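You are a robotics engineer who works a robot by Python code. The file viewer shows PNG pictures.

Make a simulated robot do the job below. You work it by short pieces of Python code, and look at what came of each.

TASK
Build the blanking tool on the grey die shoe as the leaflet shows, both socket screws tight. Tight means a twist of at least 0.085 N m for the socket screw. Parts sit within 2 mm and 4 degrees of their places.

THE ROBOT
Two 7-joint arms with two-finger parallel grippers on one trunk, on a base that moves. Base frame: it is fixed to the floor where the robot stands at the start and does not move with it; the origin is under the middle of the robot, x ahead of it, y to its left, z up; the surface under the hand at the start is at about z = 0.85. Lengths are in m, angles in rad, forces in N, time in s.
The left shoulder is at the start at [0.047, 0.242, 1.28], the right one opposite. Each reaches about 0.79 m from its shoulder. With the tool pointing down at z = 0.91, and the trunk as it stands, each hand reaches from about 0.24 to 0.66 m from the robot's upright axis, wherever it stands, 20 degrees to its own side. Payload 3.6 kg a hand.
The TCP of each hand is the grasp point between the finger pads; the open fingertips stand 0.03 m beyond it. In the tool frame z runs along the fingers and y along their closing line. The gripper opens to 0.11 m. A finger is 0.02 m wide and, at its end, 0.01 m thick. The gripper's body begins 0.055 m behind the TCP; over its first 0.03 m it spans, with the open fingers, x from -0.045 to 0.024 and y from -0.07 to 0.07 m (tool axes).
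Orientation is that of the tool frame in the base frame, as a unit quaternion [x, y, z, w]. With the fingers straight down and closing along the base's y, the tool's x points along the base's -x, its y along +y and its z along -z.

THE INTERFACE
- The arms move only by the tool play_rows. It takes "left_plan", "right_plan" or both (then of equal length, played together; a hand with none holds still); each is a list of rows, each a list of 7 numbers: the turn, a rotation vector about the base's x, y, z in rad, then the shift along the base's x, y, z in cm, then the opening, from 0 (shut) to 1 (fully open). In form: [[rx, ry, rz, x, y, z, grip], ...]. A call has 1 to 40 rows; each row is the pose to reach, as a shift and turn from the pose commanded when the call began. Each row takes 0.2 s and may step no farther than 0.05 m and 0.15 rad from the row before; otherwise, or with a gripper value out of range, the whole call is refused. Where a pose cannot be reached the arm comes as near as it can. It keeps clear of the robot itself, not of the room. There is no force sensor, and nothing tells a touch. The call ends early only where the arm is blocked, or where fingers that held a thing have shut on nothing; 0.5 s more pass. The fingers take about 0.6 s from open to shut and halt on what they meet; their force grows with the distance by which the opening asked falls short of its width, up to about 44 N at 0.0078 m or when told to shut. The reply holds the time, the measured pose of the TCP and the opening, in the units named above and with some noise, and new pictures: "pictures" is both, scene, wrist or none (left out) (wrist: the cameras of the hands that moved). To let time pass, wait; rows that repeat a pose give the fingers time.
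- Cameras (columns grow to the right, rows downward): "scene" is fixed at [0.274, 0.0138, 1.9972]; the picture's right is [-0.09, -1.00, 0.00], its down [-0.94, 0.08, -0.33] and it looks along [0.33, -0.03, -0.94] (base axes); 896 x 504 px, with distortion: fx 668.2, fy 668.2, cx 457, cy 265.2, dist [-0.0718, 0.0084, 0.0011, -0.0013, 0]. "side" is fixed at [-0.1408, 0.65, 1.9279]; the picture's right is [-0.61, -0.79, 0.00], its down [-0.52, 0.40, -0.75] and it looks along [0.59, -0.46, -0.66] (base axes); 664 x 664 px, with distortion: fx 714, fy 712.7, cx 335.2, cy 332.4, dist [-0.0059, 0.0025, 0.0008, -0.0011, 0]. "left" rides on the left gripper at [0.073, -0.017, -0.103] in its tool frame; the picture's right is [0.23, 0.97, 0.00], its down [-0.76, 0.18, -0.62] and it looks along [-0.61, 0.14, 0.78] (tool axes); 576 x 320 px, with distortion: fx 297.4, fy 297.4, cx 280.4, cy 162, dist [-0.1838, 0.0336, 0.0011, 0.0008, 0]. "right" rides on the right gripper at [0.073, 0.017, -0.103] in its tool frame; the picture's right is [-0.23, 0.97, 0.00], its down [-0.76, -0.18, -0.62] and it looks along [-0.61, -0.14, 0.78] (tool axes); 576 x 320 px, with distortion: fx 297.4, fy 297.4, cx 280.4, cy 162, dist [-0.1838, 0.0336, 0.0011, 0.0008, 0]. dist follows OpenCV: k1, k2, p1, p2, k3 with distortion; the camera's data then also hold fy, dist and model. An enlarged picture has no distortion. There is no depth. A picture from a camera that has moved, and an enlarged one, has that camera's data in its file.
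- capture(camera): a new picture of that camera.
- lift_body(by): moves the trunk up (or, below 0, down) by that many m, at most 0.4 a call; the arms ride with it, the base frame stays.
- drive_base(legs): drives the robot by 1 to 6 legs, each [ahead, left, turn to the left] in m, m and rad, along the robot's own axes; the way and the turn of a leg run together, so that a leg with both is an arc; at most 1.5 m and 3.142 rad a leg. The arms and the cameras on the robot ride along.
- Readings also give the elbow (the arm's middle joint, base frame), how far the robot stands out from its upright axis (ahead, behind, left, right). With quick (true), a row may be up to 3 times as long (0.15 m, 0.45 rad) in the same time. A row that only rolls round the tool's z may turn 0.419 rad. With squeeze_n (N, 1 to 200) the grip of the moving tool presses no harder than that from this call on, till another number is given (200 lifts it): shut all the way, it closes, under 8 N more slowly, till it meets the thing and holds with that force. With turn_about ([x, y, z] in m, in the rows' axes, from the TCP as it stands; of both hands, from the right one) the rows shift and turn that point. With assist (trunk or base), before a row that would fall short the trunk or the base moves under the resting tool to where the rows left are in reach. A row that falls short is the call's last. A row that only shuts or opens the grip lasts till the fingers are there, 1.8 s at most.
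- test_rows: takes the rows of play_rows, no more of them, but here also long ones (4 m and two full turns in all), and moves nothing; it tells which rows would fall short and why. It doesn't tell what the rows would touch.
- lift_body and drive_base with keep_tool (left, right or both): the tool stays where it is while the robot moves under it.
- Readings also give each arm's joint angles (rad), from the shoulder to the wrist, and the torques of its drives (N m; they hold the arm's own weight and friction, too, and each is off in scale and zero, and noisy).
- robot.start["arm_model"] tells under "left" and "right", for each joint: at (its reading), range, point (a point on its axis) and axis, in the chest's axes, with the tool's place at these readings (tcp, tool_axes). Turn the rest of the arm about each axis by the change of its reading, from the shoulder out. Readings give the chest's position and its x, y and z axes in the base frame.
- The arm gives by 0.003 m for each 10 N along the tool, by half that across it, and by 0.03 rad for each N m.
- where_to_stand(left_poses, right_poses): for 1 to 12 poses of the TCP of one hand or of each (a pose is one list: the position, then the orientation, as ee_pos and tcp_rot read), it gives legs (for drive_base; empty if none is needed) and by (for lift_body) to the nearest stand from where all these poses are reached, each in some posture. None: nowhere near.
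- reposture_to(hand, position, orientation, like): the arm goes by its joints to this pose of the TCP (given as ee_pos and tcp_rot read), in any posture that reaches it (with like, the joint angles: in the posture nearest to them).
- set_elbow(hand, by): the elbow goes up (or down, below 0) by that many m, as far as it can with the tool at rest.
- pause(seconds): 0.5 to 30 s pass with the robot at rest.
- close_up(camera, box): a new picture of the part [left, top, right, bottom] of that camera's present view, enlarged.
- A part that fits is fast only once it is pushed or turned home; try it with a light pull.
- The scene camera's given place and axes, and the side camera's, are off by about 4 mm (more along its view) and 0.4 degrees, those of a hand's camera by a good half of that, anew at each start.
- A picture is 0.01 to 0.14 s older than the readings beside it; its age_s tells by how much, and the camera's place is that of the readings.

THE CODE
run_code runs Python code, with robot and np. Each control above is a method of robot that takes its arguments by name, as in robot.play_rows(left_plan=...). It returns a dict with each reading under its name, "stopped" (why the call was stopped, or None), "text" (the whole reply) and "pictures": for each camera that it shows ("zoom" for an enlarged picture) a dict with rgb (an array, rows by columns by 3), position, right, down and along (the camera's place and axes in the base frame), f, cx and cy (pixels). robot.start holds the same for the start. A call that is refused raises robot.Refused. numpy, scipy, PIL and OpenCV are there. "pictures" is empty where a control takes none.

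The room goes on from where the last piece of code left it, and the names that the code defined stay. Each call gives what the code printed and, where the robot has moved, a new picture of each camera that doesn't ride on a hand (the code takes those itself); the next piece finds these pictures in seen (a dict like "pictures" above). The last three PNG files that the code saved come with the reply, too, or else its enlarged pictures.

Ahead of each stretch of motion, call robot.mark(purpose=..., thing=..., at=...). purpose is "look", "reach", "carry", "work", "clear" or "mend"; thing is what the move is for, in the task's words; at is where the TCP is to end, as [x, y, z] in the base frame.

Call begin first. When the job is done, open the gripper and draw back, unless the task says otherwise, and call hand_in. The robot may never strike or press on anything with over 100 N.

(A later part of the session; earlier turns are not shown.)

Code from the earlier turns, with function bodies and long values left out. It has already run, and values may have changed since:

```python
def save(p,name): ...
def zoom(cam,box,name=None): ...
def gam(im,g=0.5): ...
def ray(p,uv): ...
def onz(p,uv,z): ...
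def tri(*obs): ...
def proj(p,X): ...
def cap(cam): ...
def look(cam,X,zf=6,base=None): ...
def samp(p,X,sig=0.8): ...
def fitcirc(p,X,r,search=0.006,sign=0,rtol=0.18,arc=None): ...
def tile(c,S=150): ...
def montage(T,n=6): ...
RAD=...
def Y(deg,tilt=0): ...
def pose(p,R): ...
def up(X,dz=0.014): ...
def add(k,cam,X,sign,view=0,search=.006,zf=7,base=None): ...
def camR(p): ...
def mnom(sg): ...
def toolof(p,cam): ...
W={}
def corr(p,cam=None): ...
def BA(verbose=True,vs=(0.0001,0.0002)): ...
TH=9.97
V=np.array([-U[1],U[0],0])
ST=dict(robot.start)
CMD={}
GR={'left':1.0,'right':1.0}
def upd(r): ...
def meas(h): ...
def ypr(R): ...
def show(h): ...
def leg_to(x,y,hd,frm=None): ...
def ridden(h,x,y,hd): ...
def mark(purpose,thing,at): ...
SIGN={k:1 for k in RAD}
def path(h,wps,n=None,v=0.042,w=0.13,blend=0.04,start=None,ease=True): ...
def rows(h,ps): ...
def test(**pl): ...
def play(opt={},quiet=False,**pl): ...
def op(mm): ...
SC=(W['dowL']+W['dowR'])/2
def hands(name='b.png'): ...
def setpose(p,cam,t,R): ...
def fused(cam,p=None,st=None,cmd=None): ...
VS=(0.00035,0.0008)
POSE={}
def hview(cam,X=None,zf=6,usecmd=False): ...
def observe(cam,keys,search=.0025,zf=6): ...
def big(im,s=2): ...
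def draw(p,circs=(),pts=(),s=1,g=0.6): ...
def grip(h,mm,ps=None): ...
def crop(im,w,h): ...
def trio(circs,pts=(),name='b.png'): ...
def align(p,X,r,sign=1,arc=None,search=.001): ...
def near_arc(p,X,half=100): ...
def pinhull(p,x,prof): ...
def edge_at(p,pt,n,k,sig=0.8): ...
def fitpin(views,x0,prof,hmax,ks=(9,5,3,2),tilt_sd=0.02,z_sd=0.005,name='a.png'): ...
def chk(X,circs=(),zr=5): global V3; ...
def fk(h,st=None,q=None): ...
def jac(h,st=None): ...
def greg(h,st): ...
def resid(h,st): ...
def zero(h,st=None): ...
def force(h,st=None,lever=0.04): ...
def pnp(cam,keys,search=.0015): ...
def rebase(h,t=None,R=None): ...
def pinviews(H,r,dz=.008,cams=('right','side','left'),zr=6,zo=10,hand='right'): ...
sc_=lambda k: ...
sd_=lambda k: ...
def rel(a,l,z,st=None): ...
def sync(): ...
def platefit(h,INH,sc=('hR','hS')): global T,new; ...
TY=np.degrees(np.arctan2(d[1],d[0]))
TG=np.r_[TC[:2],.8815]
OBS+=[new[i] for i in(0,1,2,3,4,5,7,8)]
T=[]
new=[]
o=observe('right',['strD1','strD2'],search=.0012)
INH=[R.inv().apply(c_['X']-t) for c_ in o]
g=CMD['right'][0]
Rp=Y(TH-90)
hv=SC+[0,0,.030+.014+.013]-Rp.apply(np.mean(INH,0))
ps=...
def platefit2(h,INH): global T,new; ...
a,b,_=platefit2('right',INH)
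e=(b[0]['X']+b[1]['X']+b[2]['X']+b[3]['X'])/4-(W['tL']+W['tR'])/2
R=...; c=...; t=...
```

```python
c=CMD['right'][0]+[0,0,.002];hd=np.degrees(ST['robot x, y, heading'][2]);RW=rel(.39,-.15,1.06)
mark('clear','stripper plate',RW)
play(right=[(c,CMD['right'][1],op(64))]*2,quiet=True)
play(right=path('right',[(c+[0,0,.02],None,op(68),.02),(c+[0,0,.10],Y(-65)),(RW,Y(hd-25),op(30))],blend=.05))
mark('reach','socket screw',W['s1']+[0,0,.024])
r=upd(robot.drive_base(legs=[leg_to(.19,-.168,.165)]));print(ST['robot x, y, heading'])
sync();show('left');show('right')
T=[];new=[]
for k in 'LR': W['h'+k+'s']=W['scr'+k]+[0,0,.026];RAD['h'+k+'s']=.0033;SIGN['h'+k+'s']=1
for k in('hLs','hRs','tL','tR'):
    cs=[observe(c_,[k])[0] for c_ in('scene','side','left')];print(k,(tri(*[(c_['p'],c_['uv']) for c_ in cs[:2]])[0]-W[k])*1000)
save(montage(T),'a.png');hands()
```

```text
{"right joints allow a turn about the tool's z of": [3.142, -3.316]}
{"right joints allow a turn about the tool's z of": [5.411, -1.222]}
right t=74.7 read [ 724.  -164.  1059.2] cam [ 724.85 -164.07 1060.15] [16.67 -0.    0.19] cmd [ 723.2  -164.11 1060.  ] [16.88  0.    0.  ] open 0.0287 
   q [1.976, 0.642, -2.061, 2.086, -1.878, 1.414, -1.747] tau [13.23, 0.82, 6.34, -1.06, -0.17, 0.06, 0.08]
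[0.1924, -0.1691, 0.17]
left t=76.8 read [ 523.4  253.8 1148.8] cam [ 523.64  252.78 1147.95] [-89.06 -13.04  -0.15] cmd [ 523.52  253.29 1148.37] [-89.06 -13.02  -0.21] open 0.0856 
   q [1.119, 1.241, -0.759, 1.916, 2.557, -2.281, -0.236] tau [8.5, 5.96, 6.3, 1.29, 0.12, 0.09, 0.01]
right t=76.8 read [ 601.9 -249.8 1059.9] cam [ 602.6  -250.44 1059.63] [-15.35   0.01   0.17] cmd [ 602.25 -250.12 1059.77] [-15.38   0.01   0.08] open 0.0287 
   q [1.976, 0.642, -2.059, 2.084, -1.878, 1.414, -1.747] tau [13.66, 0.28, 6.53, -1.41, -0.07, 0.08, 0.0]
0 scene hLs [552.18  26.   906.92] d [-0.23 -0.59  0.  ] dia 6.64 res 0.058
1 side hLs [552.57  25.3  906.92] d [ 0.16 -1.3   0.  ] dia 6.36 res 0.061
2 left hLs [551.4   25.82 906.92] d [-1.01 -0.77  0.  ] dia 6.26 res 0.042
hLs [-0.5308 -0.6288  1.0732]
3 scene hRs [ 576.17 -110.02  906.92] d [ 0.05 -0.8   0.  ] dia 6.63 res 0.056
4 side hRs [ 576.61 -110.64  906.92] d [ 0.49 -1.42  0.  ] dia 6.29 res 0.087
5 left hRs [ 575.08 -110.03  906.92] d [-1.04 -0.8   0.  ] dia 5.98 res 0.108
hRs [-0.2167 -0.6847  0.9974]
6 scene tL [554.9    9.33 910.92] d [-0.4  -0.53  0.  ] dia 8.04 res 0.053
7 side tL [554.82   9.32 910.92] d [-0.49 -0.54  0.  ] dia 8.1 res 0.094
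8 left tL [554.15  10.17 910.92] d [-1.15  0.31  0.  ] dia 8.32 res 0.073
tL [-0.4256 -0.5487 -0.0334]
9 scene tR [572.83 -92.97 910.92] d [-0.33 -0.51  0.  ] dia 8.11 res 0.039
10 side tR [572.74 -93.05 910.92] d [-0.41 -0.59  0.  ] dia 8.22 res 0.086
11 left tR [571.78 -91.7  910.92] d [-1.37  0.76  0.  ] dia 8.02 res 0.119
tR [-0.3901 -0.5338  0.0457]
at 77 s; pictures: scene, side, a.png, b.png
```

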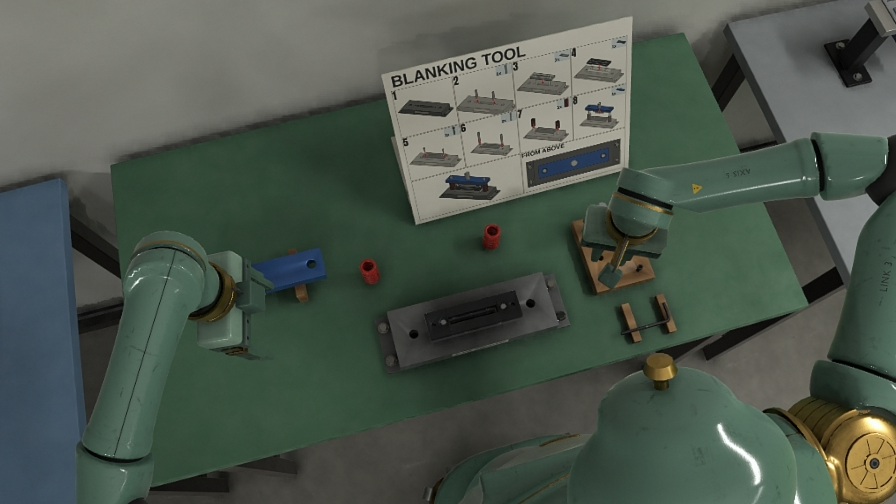

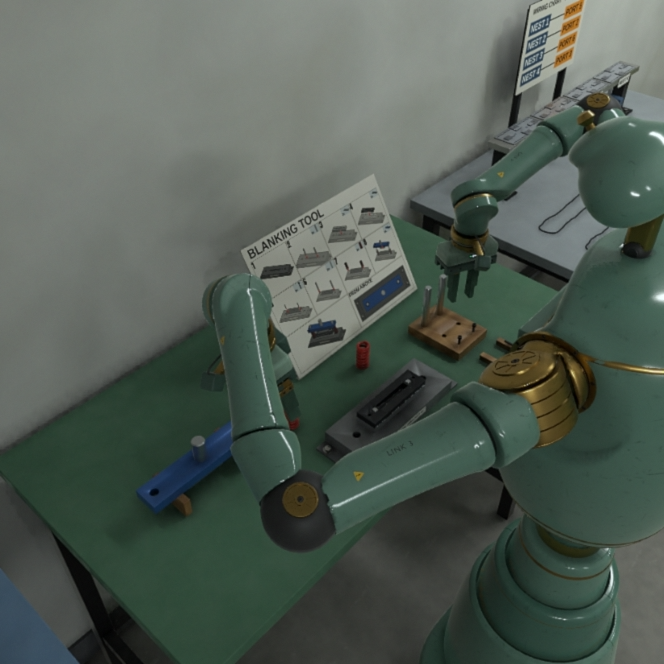

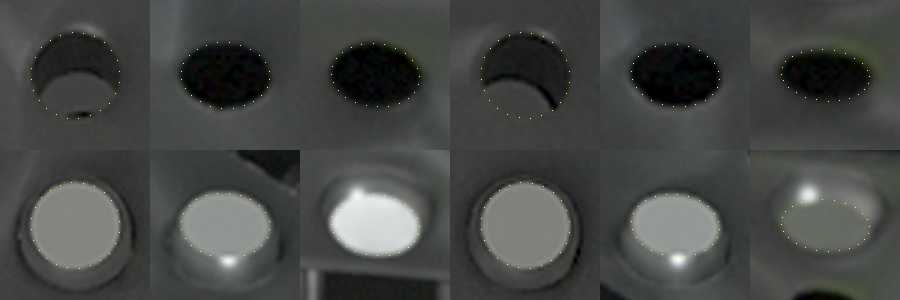

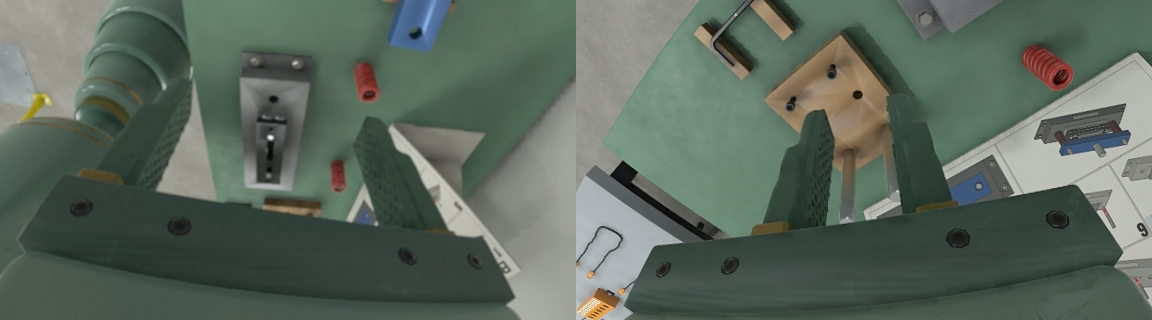

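```python
W['hLs']=W['hLs']+[-.00053,-.00063,.00104];W['hRs']=W['hRs']+[-.00022,-.00068,.00104]
OBS=[o for o in OBS if o[0] not in('tL','tR')];W['tL']=W['tL']+[-.00043,-.00055,0];W['tR']=W['tR']+[-.00039,-.00053,0]
T=[];new=[];observe('scene',['pilL','pilR']);observe('left',['pilL','bluR']);observe('right',['s1','s2'])
play(right=path('right',[(W['s1']+[0,0,.08],Y(TH),op(24)),(W['s1']+[0,0,.038],None,None,.02)]))
o=observe('right',['s1','s2']);save(montage(T),'a.png')
OBS+=[new[i] for i in(2,4,5,6,7)]
vn=BA(verbose=['s1','s2','p1','p2','pilL','pilR','scrL','scrR','bluL','bluR'],vs=VS);print((vn*1000).round(2))
```

```text
0 scene pilL [546.36  61.06 880.93] d [-0.04  0.03  0.  ] dia 16.09 res 0.033
1 scene pilR [ 582.11 -143.62  880.92] d [0.   0.03 0.  ] dia 16.05 res 0.029
2 left pilL [545.63  61.79 880.93] d [-0.77  0.76  0.  ] dia 15.84 res 0.036
3 left bluR [679.12 228.54 905.82] d [-0.42  0.37  0.  ] dia 16.44 res 0.05
4 right s1 [ 617.38 -287.54  893.33] d [-0.1   0.14  0.  ] dia 9.58 res 0.054
5 right s2 [ 626.81 -342.64  893.33] d [-0.33  0.1   0.  ] dia 9.69 res 0.082
{"right joints allow a turn about the tool's z of": [5.76, -1.047]}
right t=78.7 read [ 615.2 -285.9  932.1] cam [ 615.65 -286.51  932.5 ] [10.04  0.04 -0.17] cmd [ 617.49 -287.68  931.33] [9.97 0.   0.  ] open 0.0259 
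   q [1.74, 0.646, -2.232, 1.95, -2.058, 1.154, -2.128] tau [13.66, 0.38, 6.0, 0.32, -0.23, 0.12, 0.08]
6 right s1 [ 616.45 -287.59  893.33] d [-1.03  0.09  0.  ] dia 9.69 res 0.021
7 right s2 [ 626.19 -342.67  893.33] d [-0.95  0.07  0.  ] dia 9.64 res 0.036
cost 40.1 fg [0.0097 0.0555 0.0298] bad [] fing [-0.3  0.1  1.1  0.6 -0.5  0.2  0.2 -1.4  0.2 -0.4 -0.1  1.2 -0.2  0.7 -0.2 -0.5]
scene [ 2.63 -3.02  5.29 -6.03 -0.47  0.75] [0.88 0.87 0.75 0.73 0.72 0.43]
side [ 0.65 -0.3   6.2   2.44  2.85  1.01] [0.96 1.09 0.85 0.73 0.64 0.53]
left [ 0.88 -0.17  3.09  0.04 -1.48  4.44] [0.15 0.27 0.55 0.77 0.72 0.68]
right [-0.56 -2.18  3.2   2.54 -5.2  -5.83] [0.16 0.29 0.54 0.97 0.81 0.6 ]
bluL [643.71 432.93 905.59] [0.32 0.29 0.6 ]
bluR [679.44 228.17 905.59] [0.27 0.22 0.6 ]
p1 [ 710.68 -271.41  979.41] [0.3  0.18 0.58]
p2 [ 720.35 -326.58  979.39] [0.31 0.19 0.59]
pilL [546.29  60.98 880.44] [0.23 0.19 0.53]
pilR [ 581.94 -143.78  880.43] [0.24 0.18 0.54]
s1 [ 617.14 -287.76  893.2 ] [0.28 0.17 0.61]
s2 [ 626.75 -342.86  893.21] [0.29 0.21 0.61]
scrL [552.3   26.54 880.43] [0.23 0.18 0.54]
scrR [ 575.99 -109.3   880.43] [0.24 0.18 0.54]
[[-0.07 -0.34 -0.08  0.41 -0.31  0.42]
 [ 0.08 -0.21 -0.24  0.27 -0.13  0.32]
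 [ 0.09 -0.52 -0.13  0.96  0.7  -0.35]
 [-0.36  0.06 -0.08 -0.15 -0.99 -0.1 ]
 [ 0.1  -0.06 -0.01  0.04  0.1  -0.01]
 [ 0.2   0.15  0.29 -0.58  0.17  0.02]
 [ 0.24  0.13  0.03 -0.31  0.55  0.11]
 [ 0.24 -0.01  0.32 -0.28  0.02 -0.1 ]
 [-0.13 -0.08  0.18  0.08 -0.2   0.02]
 [-0.29 -0.14 -0.37  0.21 -0.36 -0.14]
 [ 0.22  0.02 -0.75  0.1  -0.06  0.14]
 [-0.1   0.29  0.25 -0.27 -0.06  0.  ]
 [ 0.11 -0.03 -0.26  0.15  0.23  0.22]
 [-0.01 -0.07  0.    0.22 -0.01  0.08]
 [-0.1  -0.1   0.03  0.12 -0.1  -0.03]
 [-0.11  0.03 -0.   -0.07 -0.08 -0.2 ]
 [-0.09  0.43  0.29 -0.32 -0.03  0.18]]
at 79 s; pictures: scene, side, a.png
```

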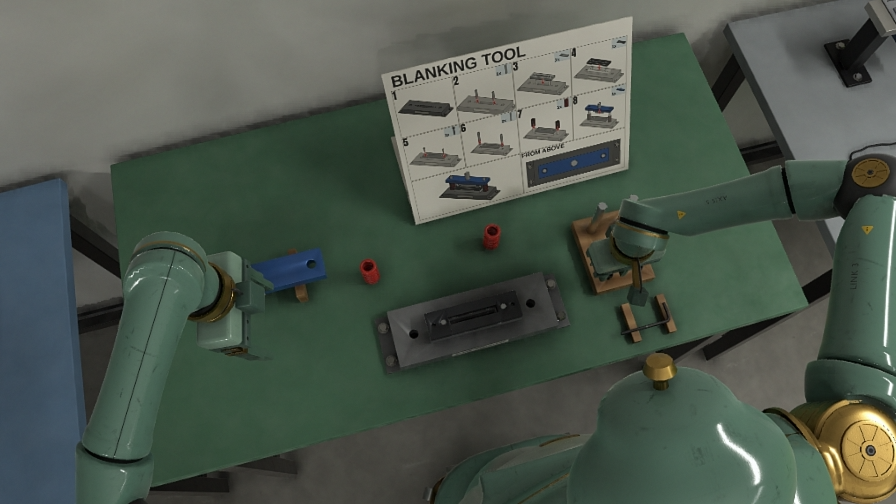

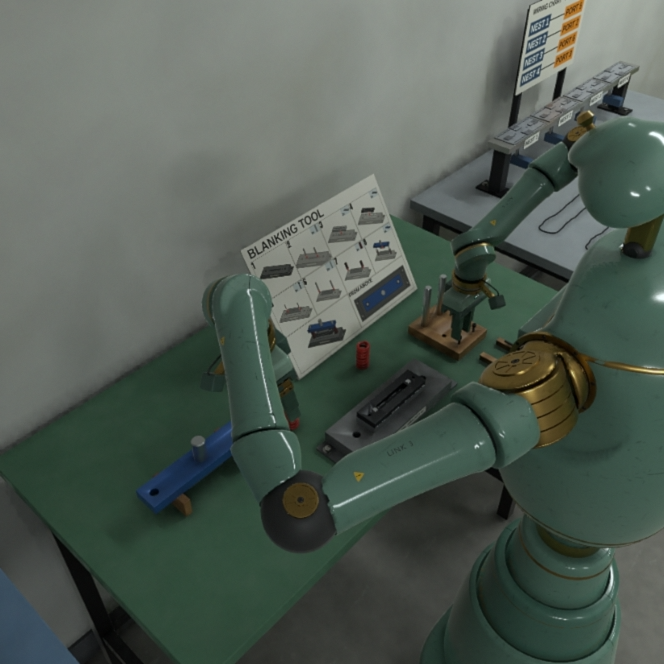

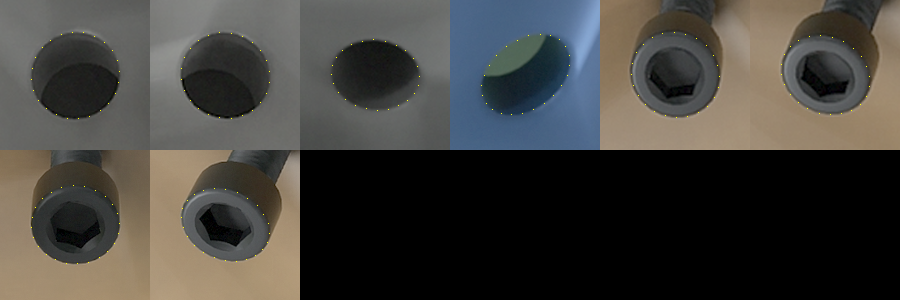

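```python
for k in('hLs','hRs','tL','tR'): W[k]=W[k]+[-.00012,-.00007,-.00049]
SC=(W['dowL']+W['dowR'])/2
def intool(h,k,**kw):
    c_=observe(h,[k],**kw)[0];t,R=POSE[h];v=R.inv().apply(c_['X']-t);print('  ',k,'in tool frame',(v*1000).round(2));return c_['X']-t
t=pnp('right',['s1','s2']);rebase('right',t)
play(right=path('right',[(W['s1']+[0,0,.0235],None,op(20),.008)]))
T=[];new=[];e=intool('right','s1');pnp('right',['s1','s2'])
c=CMD['right'][0]+([e[0],e[1],0] if np.hypot(*e[:2])>.0004 else 0)
ps=[(c,CMD['right'][1],op(15))];ps+=grip('right',0,ps);play(right=ps)
save(draw(hview('right',W['s1']-[0,0,.005],6),[(W['s1'],.005)],s=2),'a.png');save(draw(hview('side',W['s1'],12)),'b.png')
```

```text
hand by picture [ 616.08 -286.37  932.19]
{"right joints allow a turn about the tool's z of": [5.76, -0.873]}
right t=79.5 read [ 618.7 -289.1  916.8] cam [ 617.96 -289.61  918.05] [10.05 -0.08 -0.14] cmd [ 617.14 -287.76  916.7 ] [9.97 0.   0.  ] open 0.0211 
   q [1.703, 0.641, -2.241, 1.915, -2.072, 1.126, -2.129] tau [14.11, 1.42, 5.83, 0.38, -0.22, 0.05, 0.06]
0 right s1 [ 617.34 -288.29  893.2 ] d [ 0.2  -0.53  0.  ] dia 9.74 res 0.022
   s1 in tool frame [ 0.8   1.28 24.22]
  hand by picture [ 618.24 -288.84  917.21]
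{"right joints allow a turn about the tool's z of": [5.76, -0.873]}
right t=80.2 read [ 619.3 -288.3  916.5] cam [ 618.18 -287.92  915.56] [10.04 -0.1  -0.08] cmd [ 616.15 -286.69  916.7 ] [9.97 0.   0.  ] open 0.0083 
   q [1.702, 0.637, -2.239, 1.915, -2.073, 1.127, -2.126] tau [13.95, 0.68, 5.86, 0.2, -0.13, 0.05, 0.03]
at 80 s; pictures: scene, side, a.png, b.png
```

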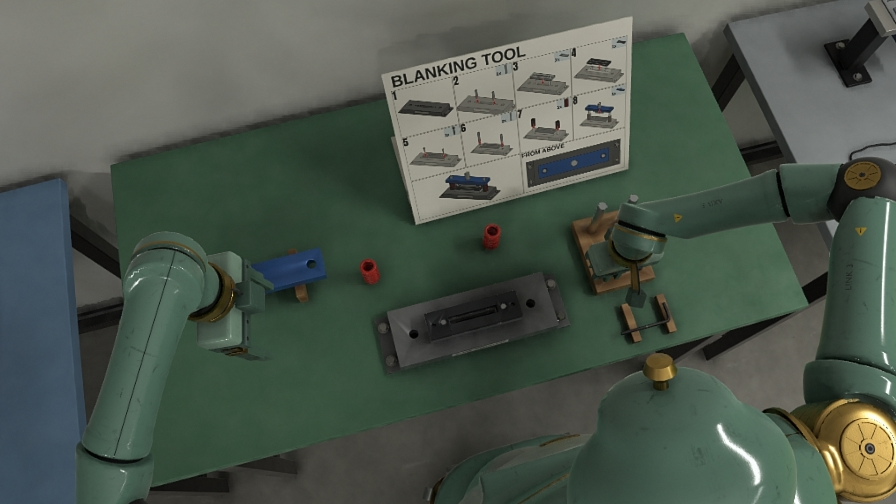

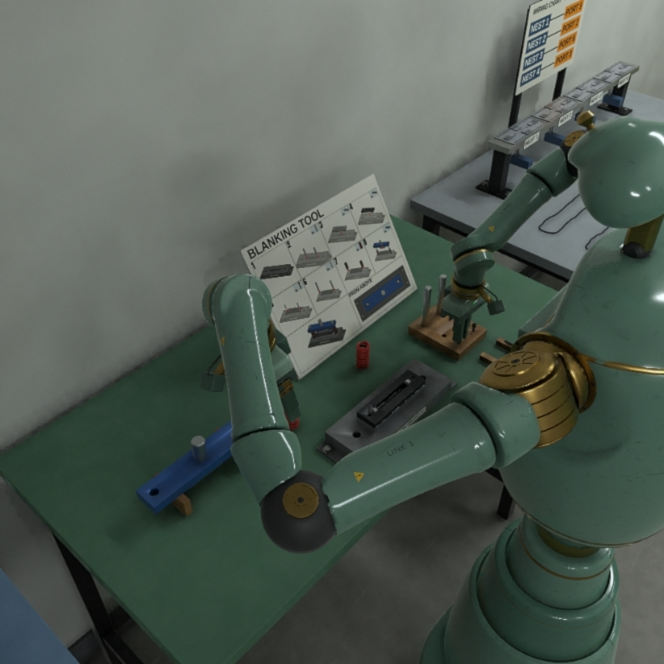

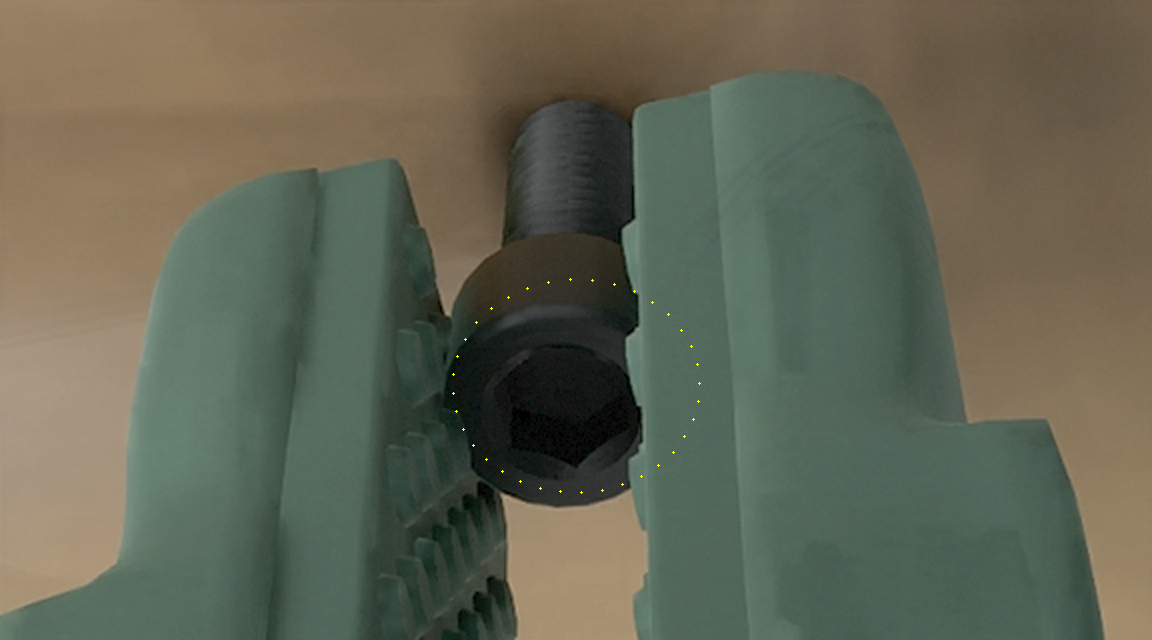

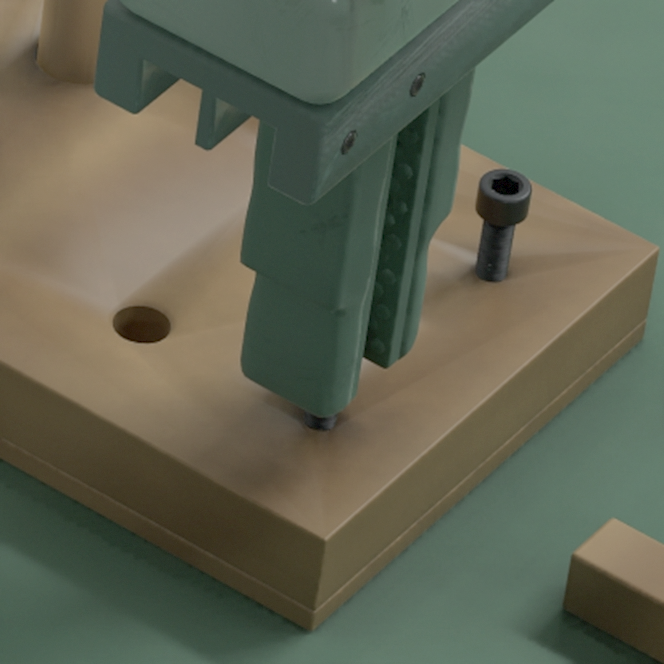

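```python
g=CMD['right'][0];H=W['hLs'];off=g-fused('right')[0];hv=H+[0,0,.0735]+off*[1,1,0]*.6
mark('carry','socket screw',H+[0,0,.037])
ps=path('right',[(g+[0,0,.025],None,None,.015),(g+[0,0,.085],),(hv+[0,0,.025],Y(55)),(hv,None,None,.02)]);test(right=ps)
play(right=ps);zero('right')
SCR=[(0,.0024),(.0006,.003),(.034,.003)]
vs=pinviews(H,.0033,dz=.008);t=POSE['right'][0]
x=fitpin(vs,t-[0,0,.0645],SCR,[.015,.02,.02],ks=(14,8,4,2),tilt_sd=.04);print((x[:3]-H)*1000,(x[:3]-t)*1000)
save(np.hstack([crop(draw(v,s=2,g=.45),440,600) for v in vs]),'b.png')
```

```text
13 rows: every row is in reach
{"right joints allow a turn about the tool's z of": [6.109, -0.175]}
right t=83.4 read [549.8  24.3 979.3] cam [550.12  24.99 977.64] [54.94 -0.19  0.36] cmd [550.2   26.75 980.97] [55.  0.  0.] open 0.0083 
   q [1.703, -0.267, -2.018, 1.307, -1.761, 1.34, -2.786] tau [14.35, 2.18, 6.1, -1.8, -0.15, 0.08, 0.07]
align right [0.02 0.68 0.  ] dia 6.63 res 0.031
align side [0.03 0.04 0.  ] dia 6.57 res 0.035
align left [0.19 0.57 0.  ] dia 6.5 res 0.034
pin tip [549.06  23.74 915.88] lean deg [-0.31  8.22] res px 0.63
[-2.703  -2.1593  8.4177] [ -0.9021  -0.9101 -62.586 ]
at 83 s; pictures: scene, side, a.png, b.png
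```

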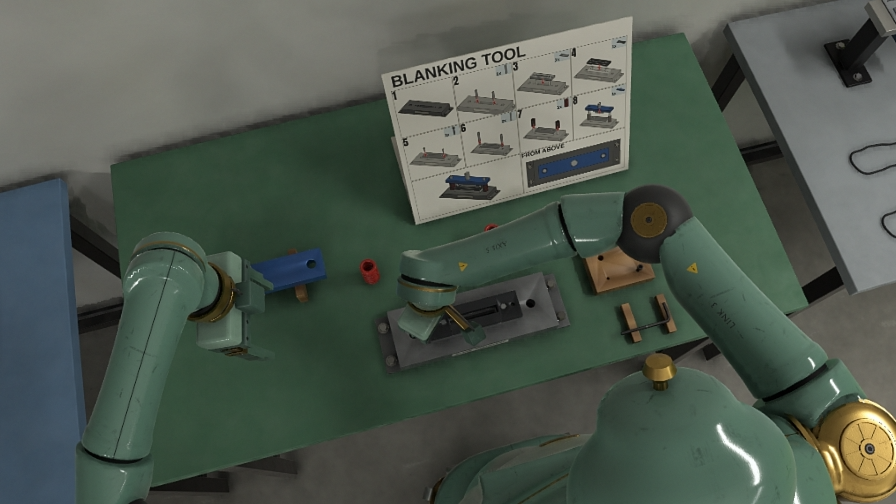

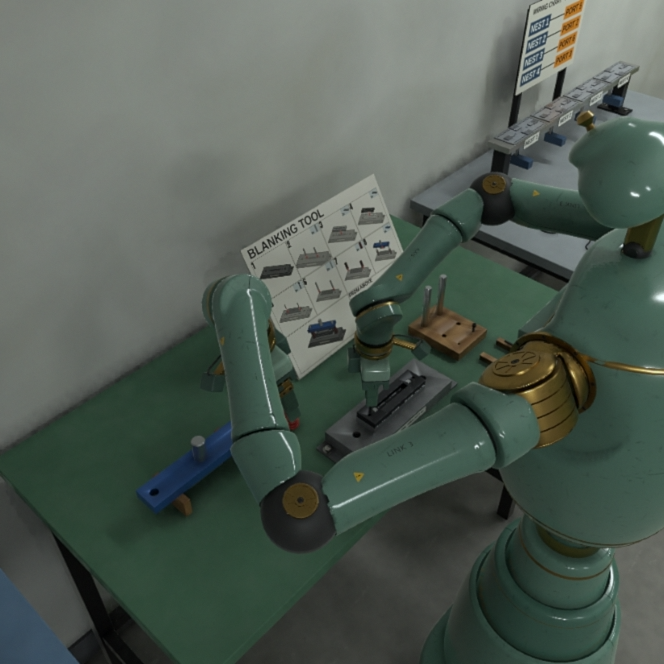

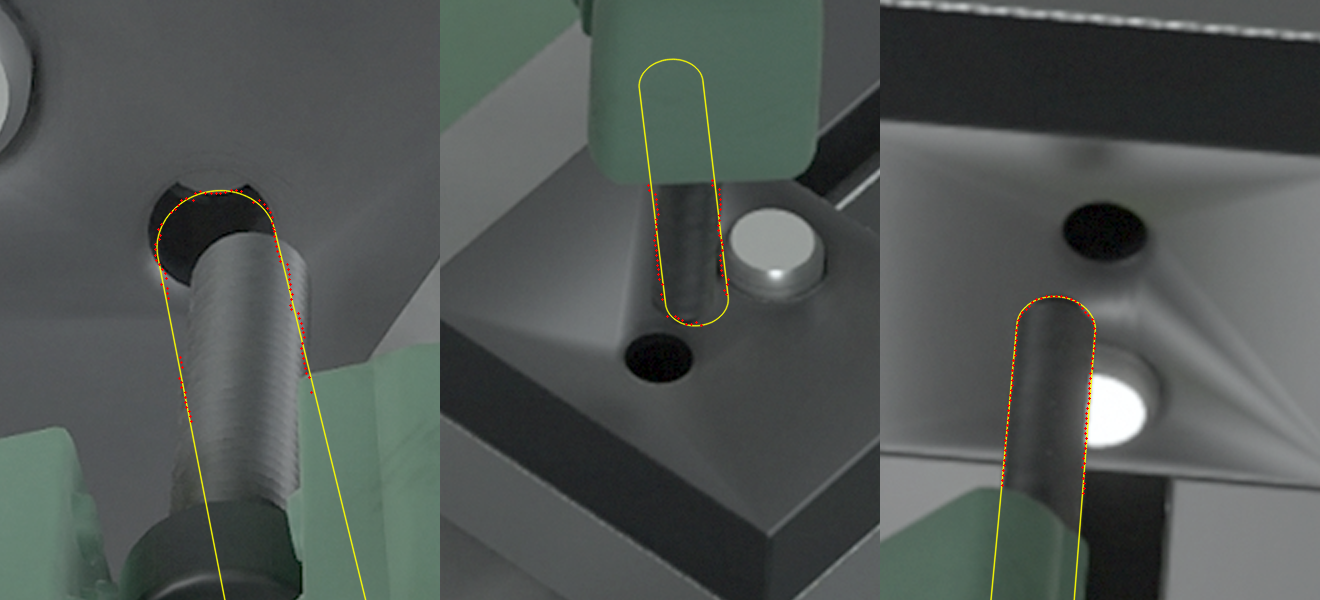

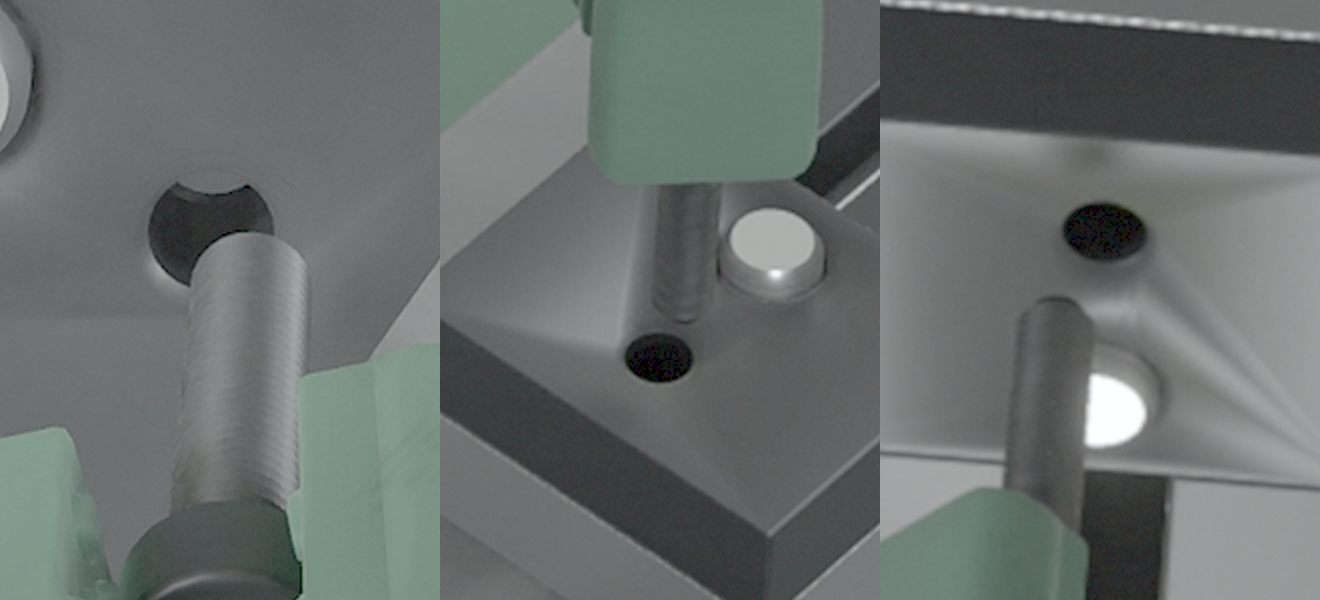

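```python
X0,e=tri((vs[0],(303,150)),(vs[1],(343.5,335.5)),(vs[2],(266,169)));print(X0,e)
SCR=[(0,.0023),(.001,.003),(.034,.003)]
x=fitpin(vs,X0,SCR,[.02,.016,.02],ks=(4,3,2,2),tilt_sd=.02);print((x[:3]-H)*1000,(x[:3]-t)*1000)
```

```text
[0.5487 0.026  0.9175] [np.float64(0.26), np.float64(0.31), np.float64(0.1)]
pin tip [548.85  25.99 917.74] lean deg [ 0.81 -2.12] res px 0.38
[-2.9109  0.0904 10.2777] [ -1.11     1.3397 -60.726 ]
at 83 s; pictures: a.png
```

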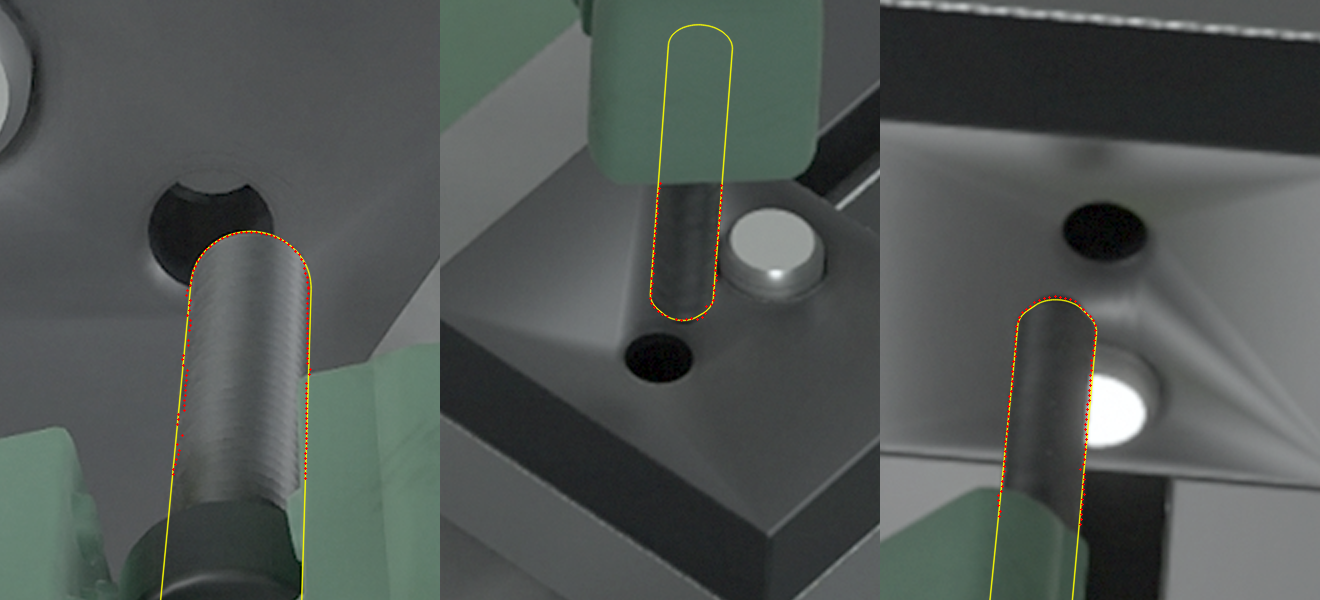

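```python
c=CMD['right'][0]+[.0029,-.0001,-.0075]
play(right=path('right',[(c,None,None,.005)]));zero('right')
vo=vs;vs=[hview(c_,H+[0,0,.006],6 if c_=='right' else 10) for c_ in('right','side','left')]
def shiftby(p,k,**kw):
    q=hview(p['cam'],W[k],5);c_=fitcirc(q,W[k],RAD[k],sign=SIGN[k],search=.002,**kw);d=W[k]-c_['X'];print('shift',p['cam'],k,(d*1000).round(2),round(c_['res'],3));p=dict(p);p['position']=p['position']+d;return p
vs[0]=shiftby(vs[0],'tL');vs[2]=shiftby(vs[2],'pilL')
x=fitpin(vs,np.r_[H+[0,0,.0028],x[3:]],SCR,[.02,.016,.02],ks=(7,4,2,2),tilt_sd=.002);print((x[:3]-H)*1000)
```

```text
{"right joints allow a turn about the tool's z of": [6.283, -0.175]}
right t=84.2 read [553.8  25.4 972.3] cam [553.8   26.06 973.48] [54.86 -0.11  0.23] cmd [553.1   26.65 973.47] [55.  0.  0.] open 0.0083 
   q [1.688, -0.271, -2.028, 1.285, -1.761, 1.335, -2.8] tau [14.85, 1.19, 6.17, -1.4, -0.24, 0.01, 0.08]
shift right tL [-0.33 -1.23  0.  ] 0.016
shift left pilL [0.44 0.26 0.  ] 0.054
pin tip [552.64  25.35 911.45] lean deg [ 0.92 -2.38] res px 0.48
[ 0.877  -0.5415  3.9844]
at 84 s; pictures: scene, side, a.png
```

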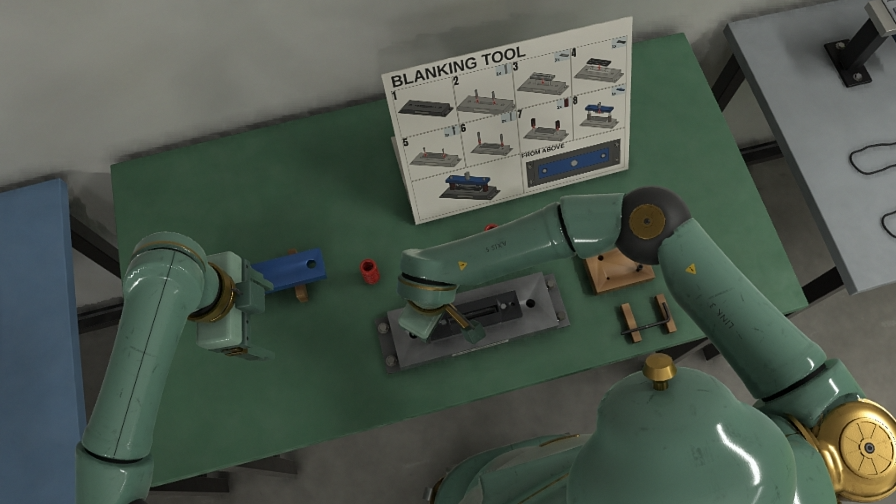

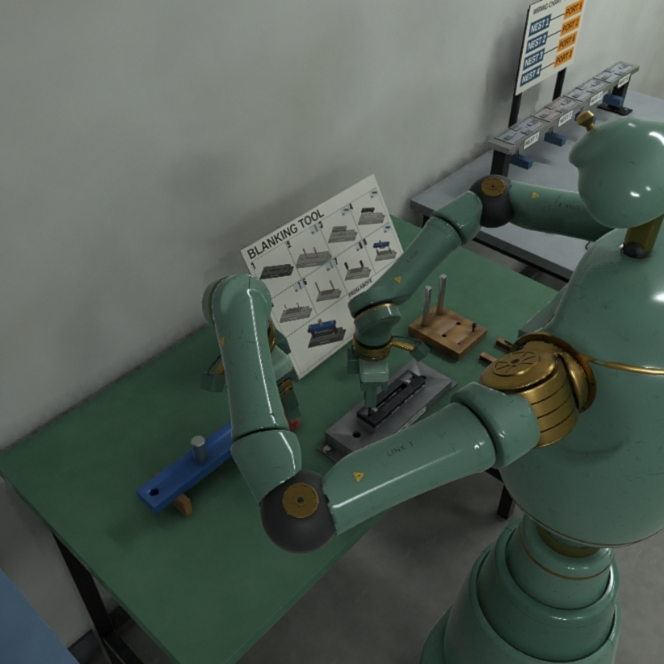

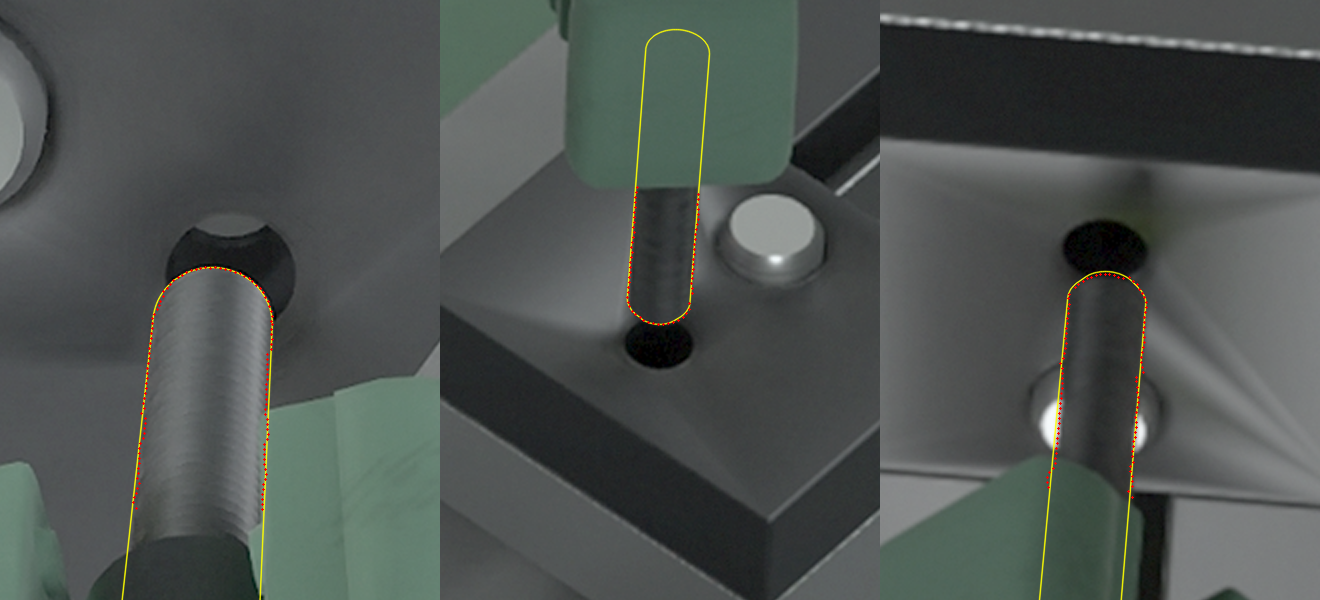

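```python
c=CMD['right'][0]+[-.00075,.00045,0];z0=c[2]-.004
play(right=path('right',[(c+[0,0,-.002],None,None,.003),(c+[0,.0002,-.010],None,None,.004)],blend=.001));w=force('right')
if w[2]<6:
    c=c+[-.00015,.0018,0];c[2]=z0-.0285
    play(right=path('right',[(c,None,None,.005)]));w=force('right')
chk(H+[0,0,.008],[(H,.0033)],6);hands()
```

```text
{"right joints allow a turn about the tool's z of": [6.109, -0.175]}
right t=85.3 read [553.4  24.9 962.2] cam [553.95  24.72 963.03] [54.83 -0.16  0.24] cmd [552.35  27.3  963.47] [55.  0.  0.] open 0.0083 
   q [1.669, -0.274, -2.04, 1.272, -1.768, 1.319, -2.794] tau [14.48, 1.34, 6.1, -1.55, -0.22, 0.04, 0.08]
  force on right [-0.5  0.1  0.4] moment [ 0.01 -0.13  0.  ]
{"right joints allow a turn about the tool's z of": [6.109, -0.175]}
right t=86.8 read [552.4  26.8 941. ] cam [551.86  28.52 941.63] [54.92 -0.07  0.18] cmd [552.2   28.9  940.97] [55.  0.  0.] open 0.0083 
   q [1.614, -0.3, -2.068, 1.215, -1.778, 1.299, -2.805] tau [13.86, 1.19, 4.99, -2.6, -0.57, -0.18, -0.01]
  force on right [-3.1 -1.4  4.1] moment [ 0.2  -0.37 -0.07]
at 87 s; pictures: scene, side, a.png, b.png
```

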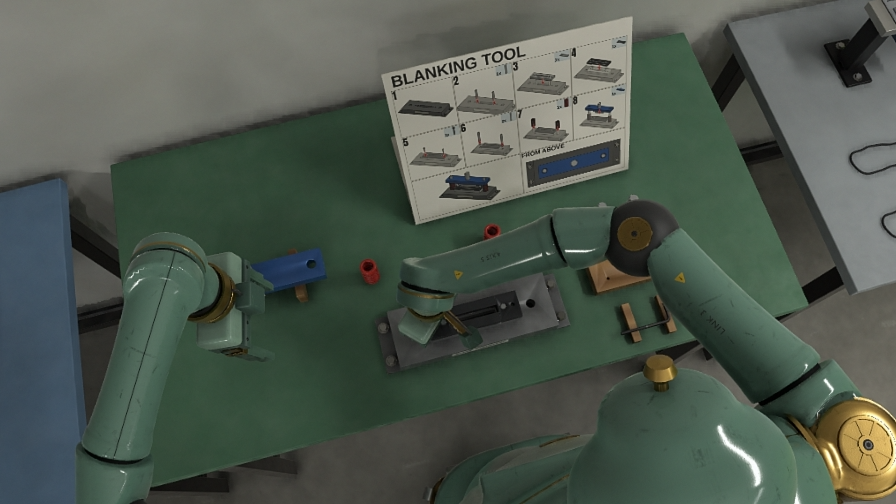

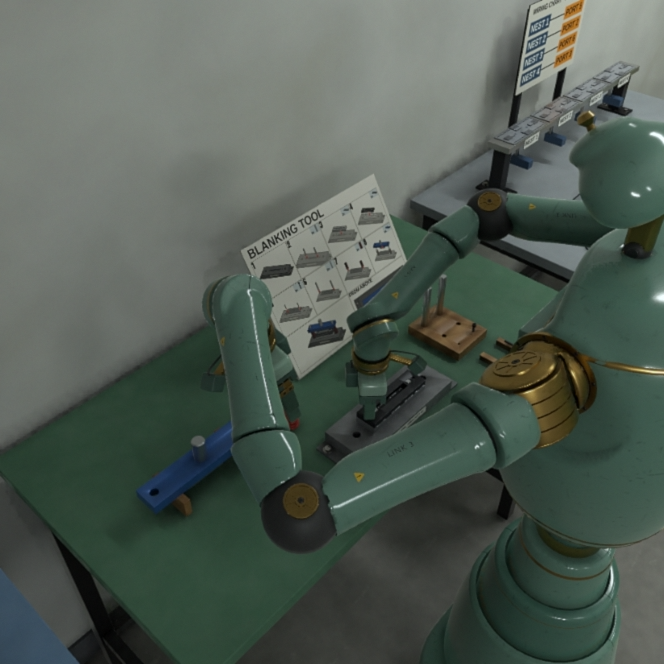

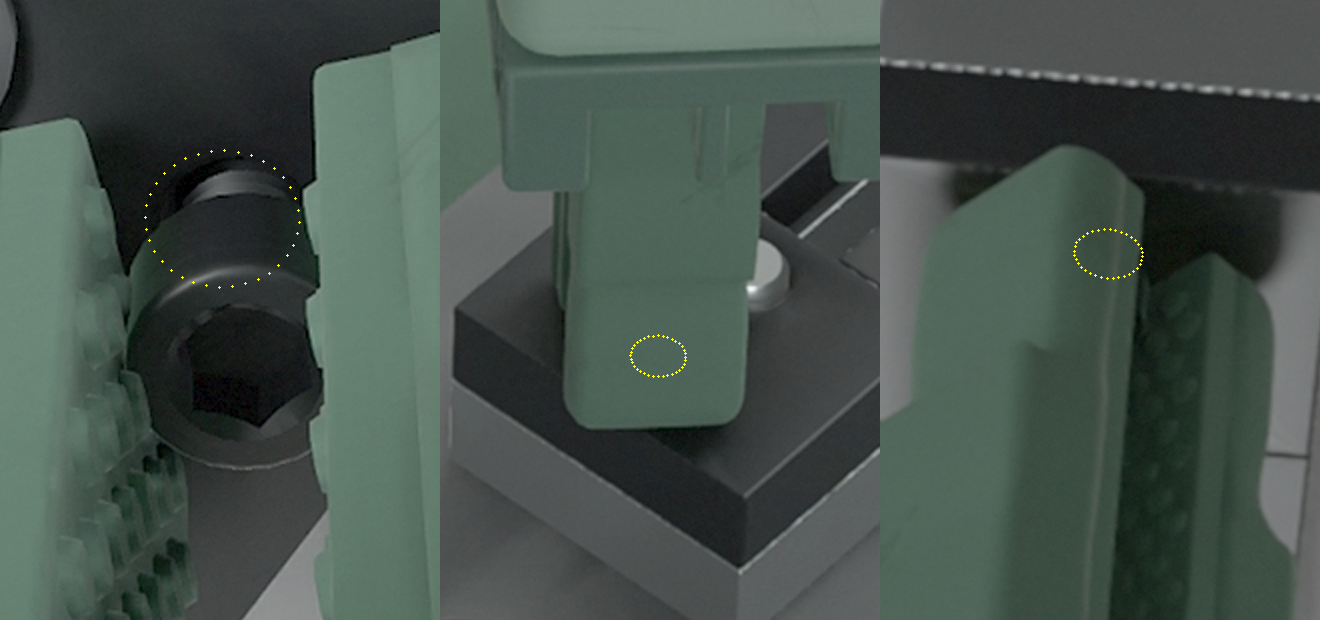

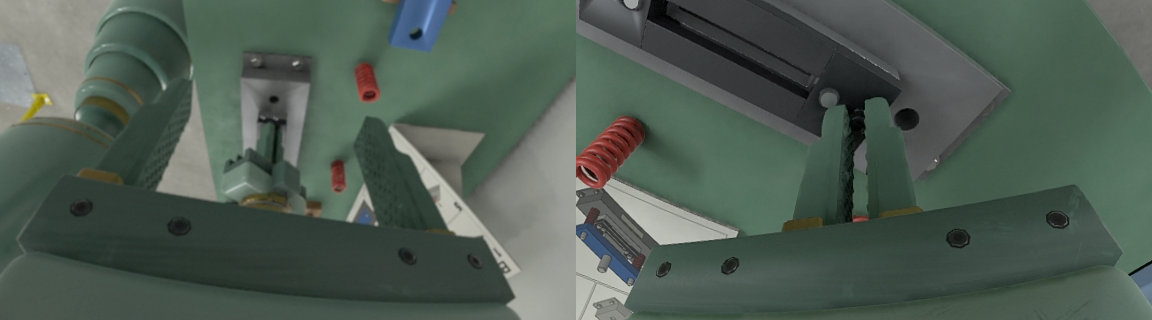

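```python
T=[];new=[];o=observe('right',['tL','pilL'],search=.002);observe('scene',['tR','hRs']);save(montage(T),'b.png')
t=pnp('right',['tL','pilL'],search=.002);R=CMD['right'][1]
t=np.r_[t[:2],.9413]
pts_=[t+R.apply([x_,y_,.03]) for x_ in(-.008,0,.008) for y_ in(-.0042,.0042,.0142)]
save(np.hstack([crop(draw(hview('side',H+[0,0,.008],10),pts=pts_,s=2),600,600),crop(draw(shiftby(hview('left',H+[0,0,.008],8),'pilL'),pts=pts_,s=2),600,600)]),'a.png')
```

```text
0 right tL [554.43  10.02 910.43] d [-0.32  0.78  0.  ] dia 8.05 res 0.017
1 right pilL [545.82  61.63 880.44] d [-0.47  0.65  0.  ] dia 16.12 res 0.027
2 scene tR [572.65 -92.99 910.43] d [0.   0.07 0.  ] dia 8.06 res 0.047
3 scene hRs [ 575.67 -109.87  907.47] d [-0.11  0.11  0.  ] dia 6.69 res 0.076
  hand by picture [552.54  26.97 941.26]
shift left pilL [ 1.66 -0.08  0.  ] 0.064
at 87 s; pictures: b.png, a.png
```

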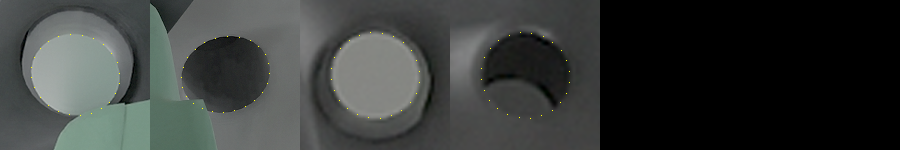

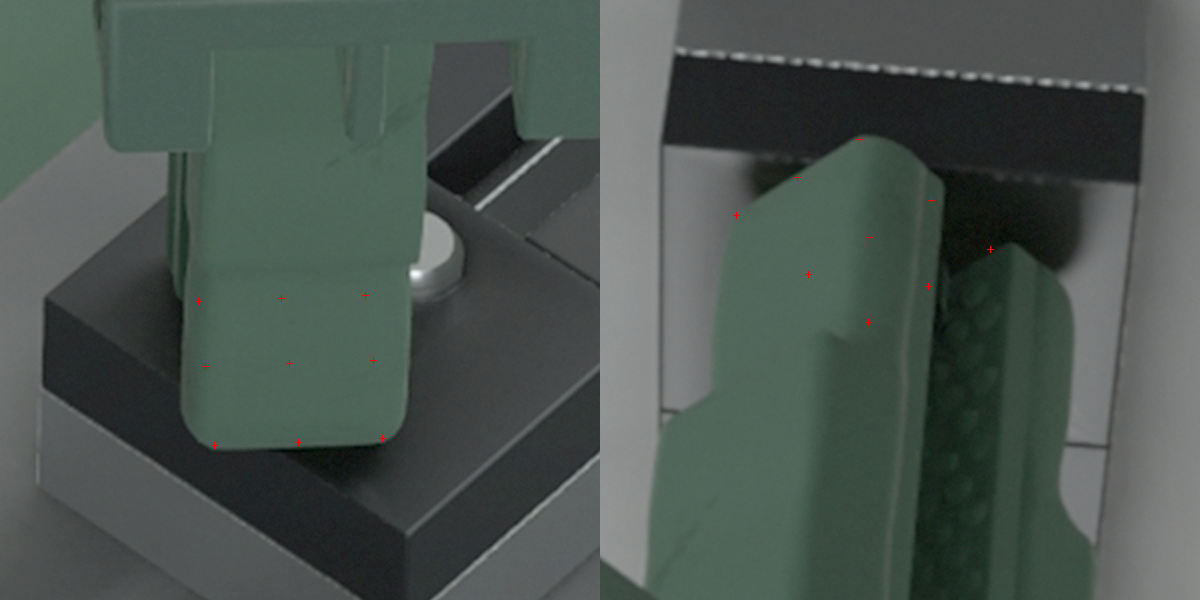

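```python
def roll(h,y0,y1,p1,g=None,step=23.,p0=None,g1=None):
    p0=CMD[h][0] if p0 is None else p0;n=int(np.ceil(abs(y1-y0)/step));g=GR[h] if g is None else g
    return [(p0+(p1-p0)*(i+1)/n,Y(y0+(y1-y0)*(i+1)/n),g) for i in range(n)]
c=CMD['right'][0]+[-.0004,-.0002,-.0004];mark('work','socket screw',c)
play(right=roll('right',55,-85,c,step=20));force('right')
T=[];new=[];o=observe('right',['tL','tR'],search=.002);save(montage(T),'b.png')
chk(H+[0,0,.008],[(H,.0033)],6);hands('c.png')
```

```text
{"right joints allow a turn about the tool's z of": [3.665, -2.618]}
right t=88.7 read [552.9  26.4 940.8] cam [551.43  26.15 941.61] [-84.94  -0.28  -0.17] cmd [551.8   28.7  940.57] [-85.   0.   0.] open 0.0083 
   q [1.518, -0.258, -1.937, 1.216, -1.988, 1.447, -0.405] tau [13.55, -0.43, 6.25, -1.35, -0.54, -0.64, 0.04]
  force on right [-2.1 -3.5  4.4] moment [ 0.08 -0.25 -0.03]
0 right tL [554.1    9.34 910.43] d [-0.66  0.1   0.  ] dia 7.94 res 0.022
1 right tR [574.6  -91.32 910.43] d [1.95 1.74 0.  ] dia 7.76 res 0.175
at 89 s; pictures: scene, side, b.png, a.png, c.png
```

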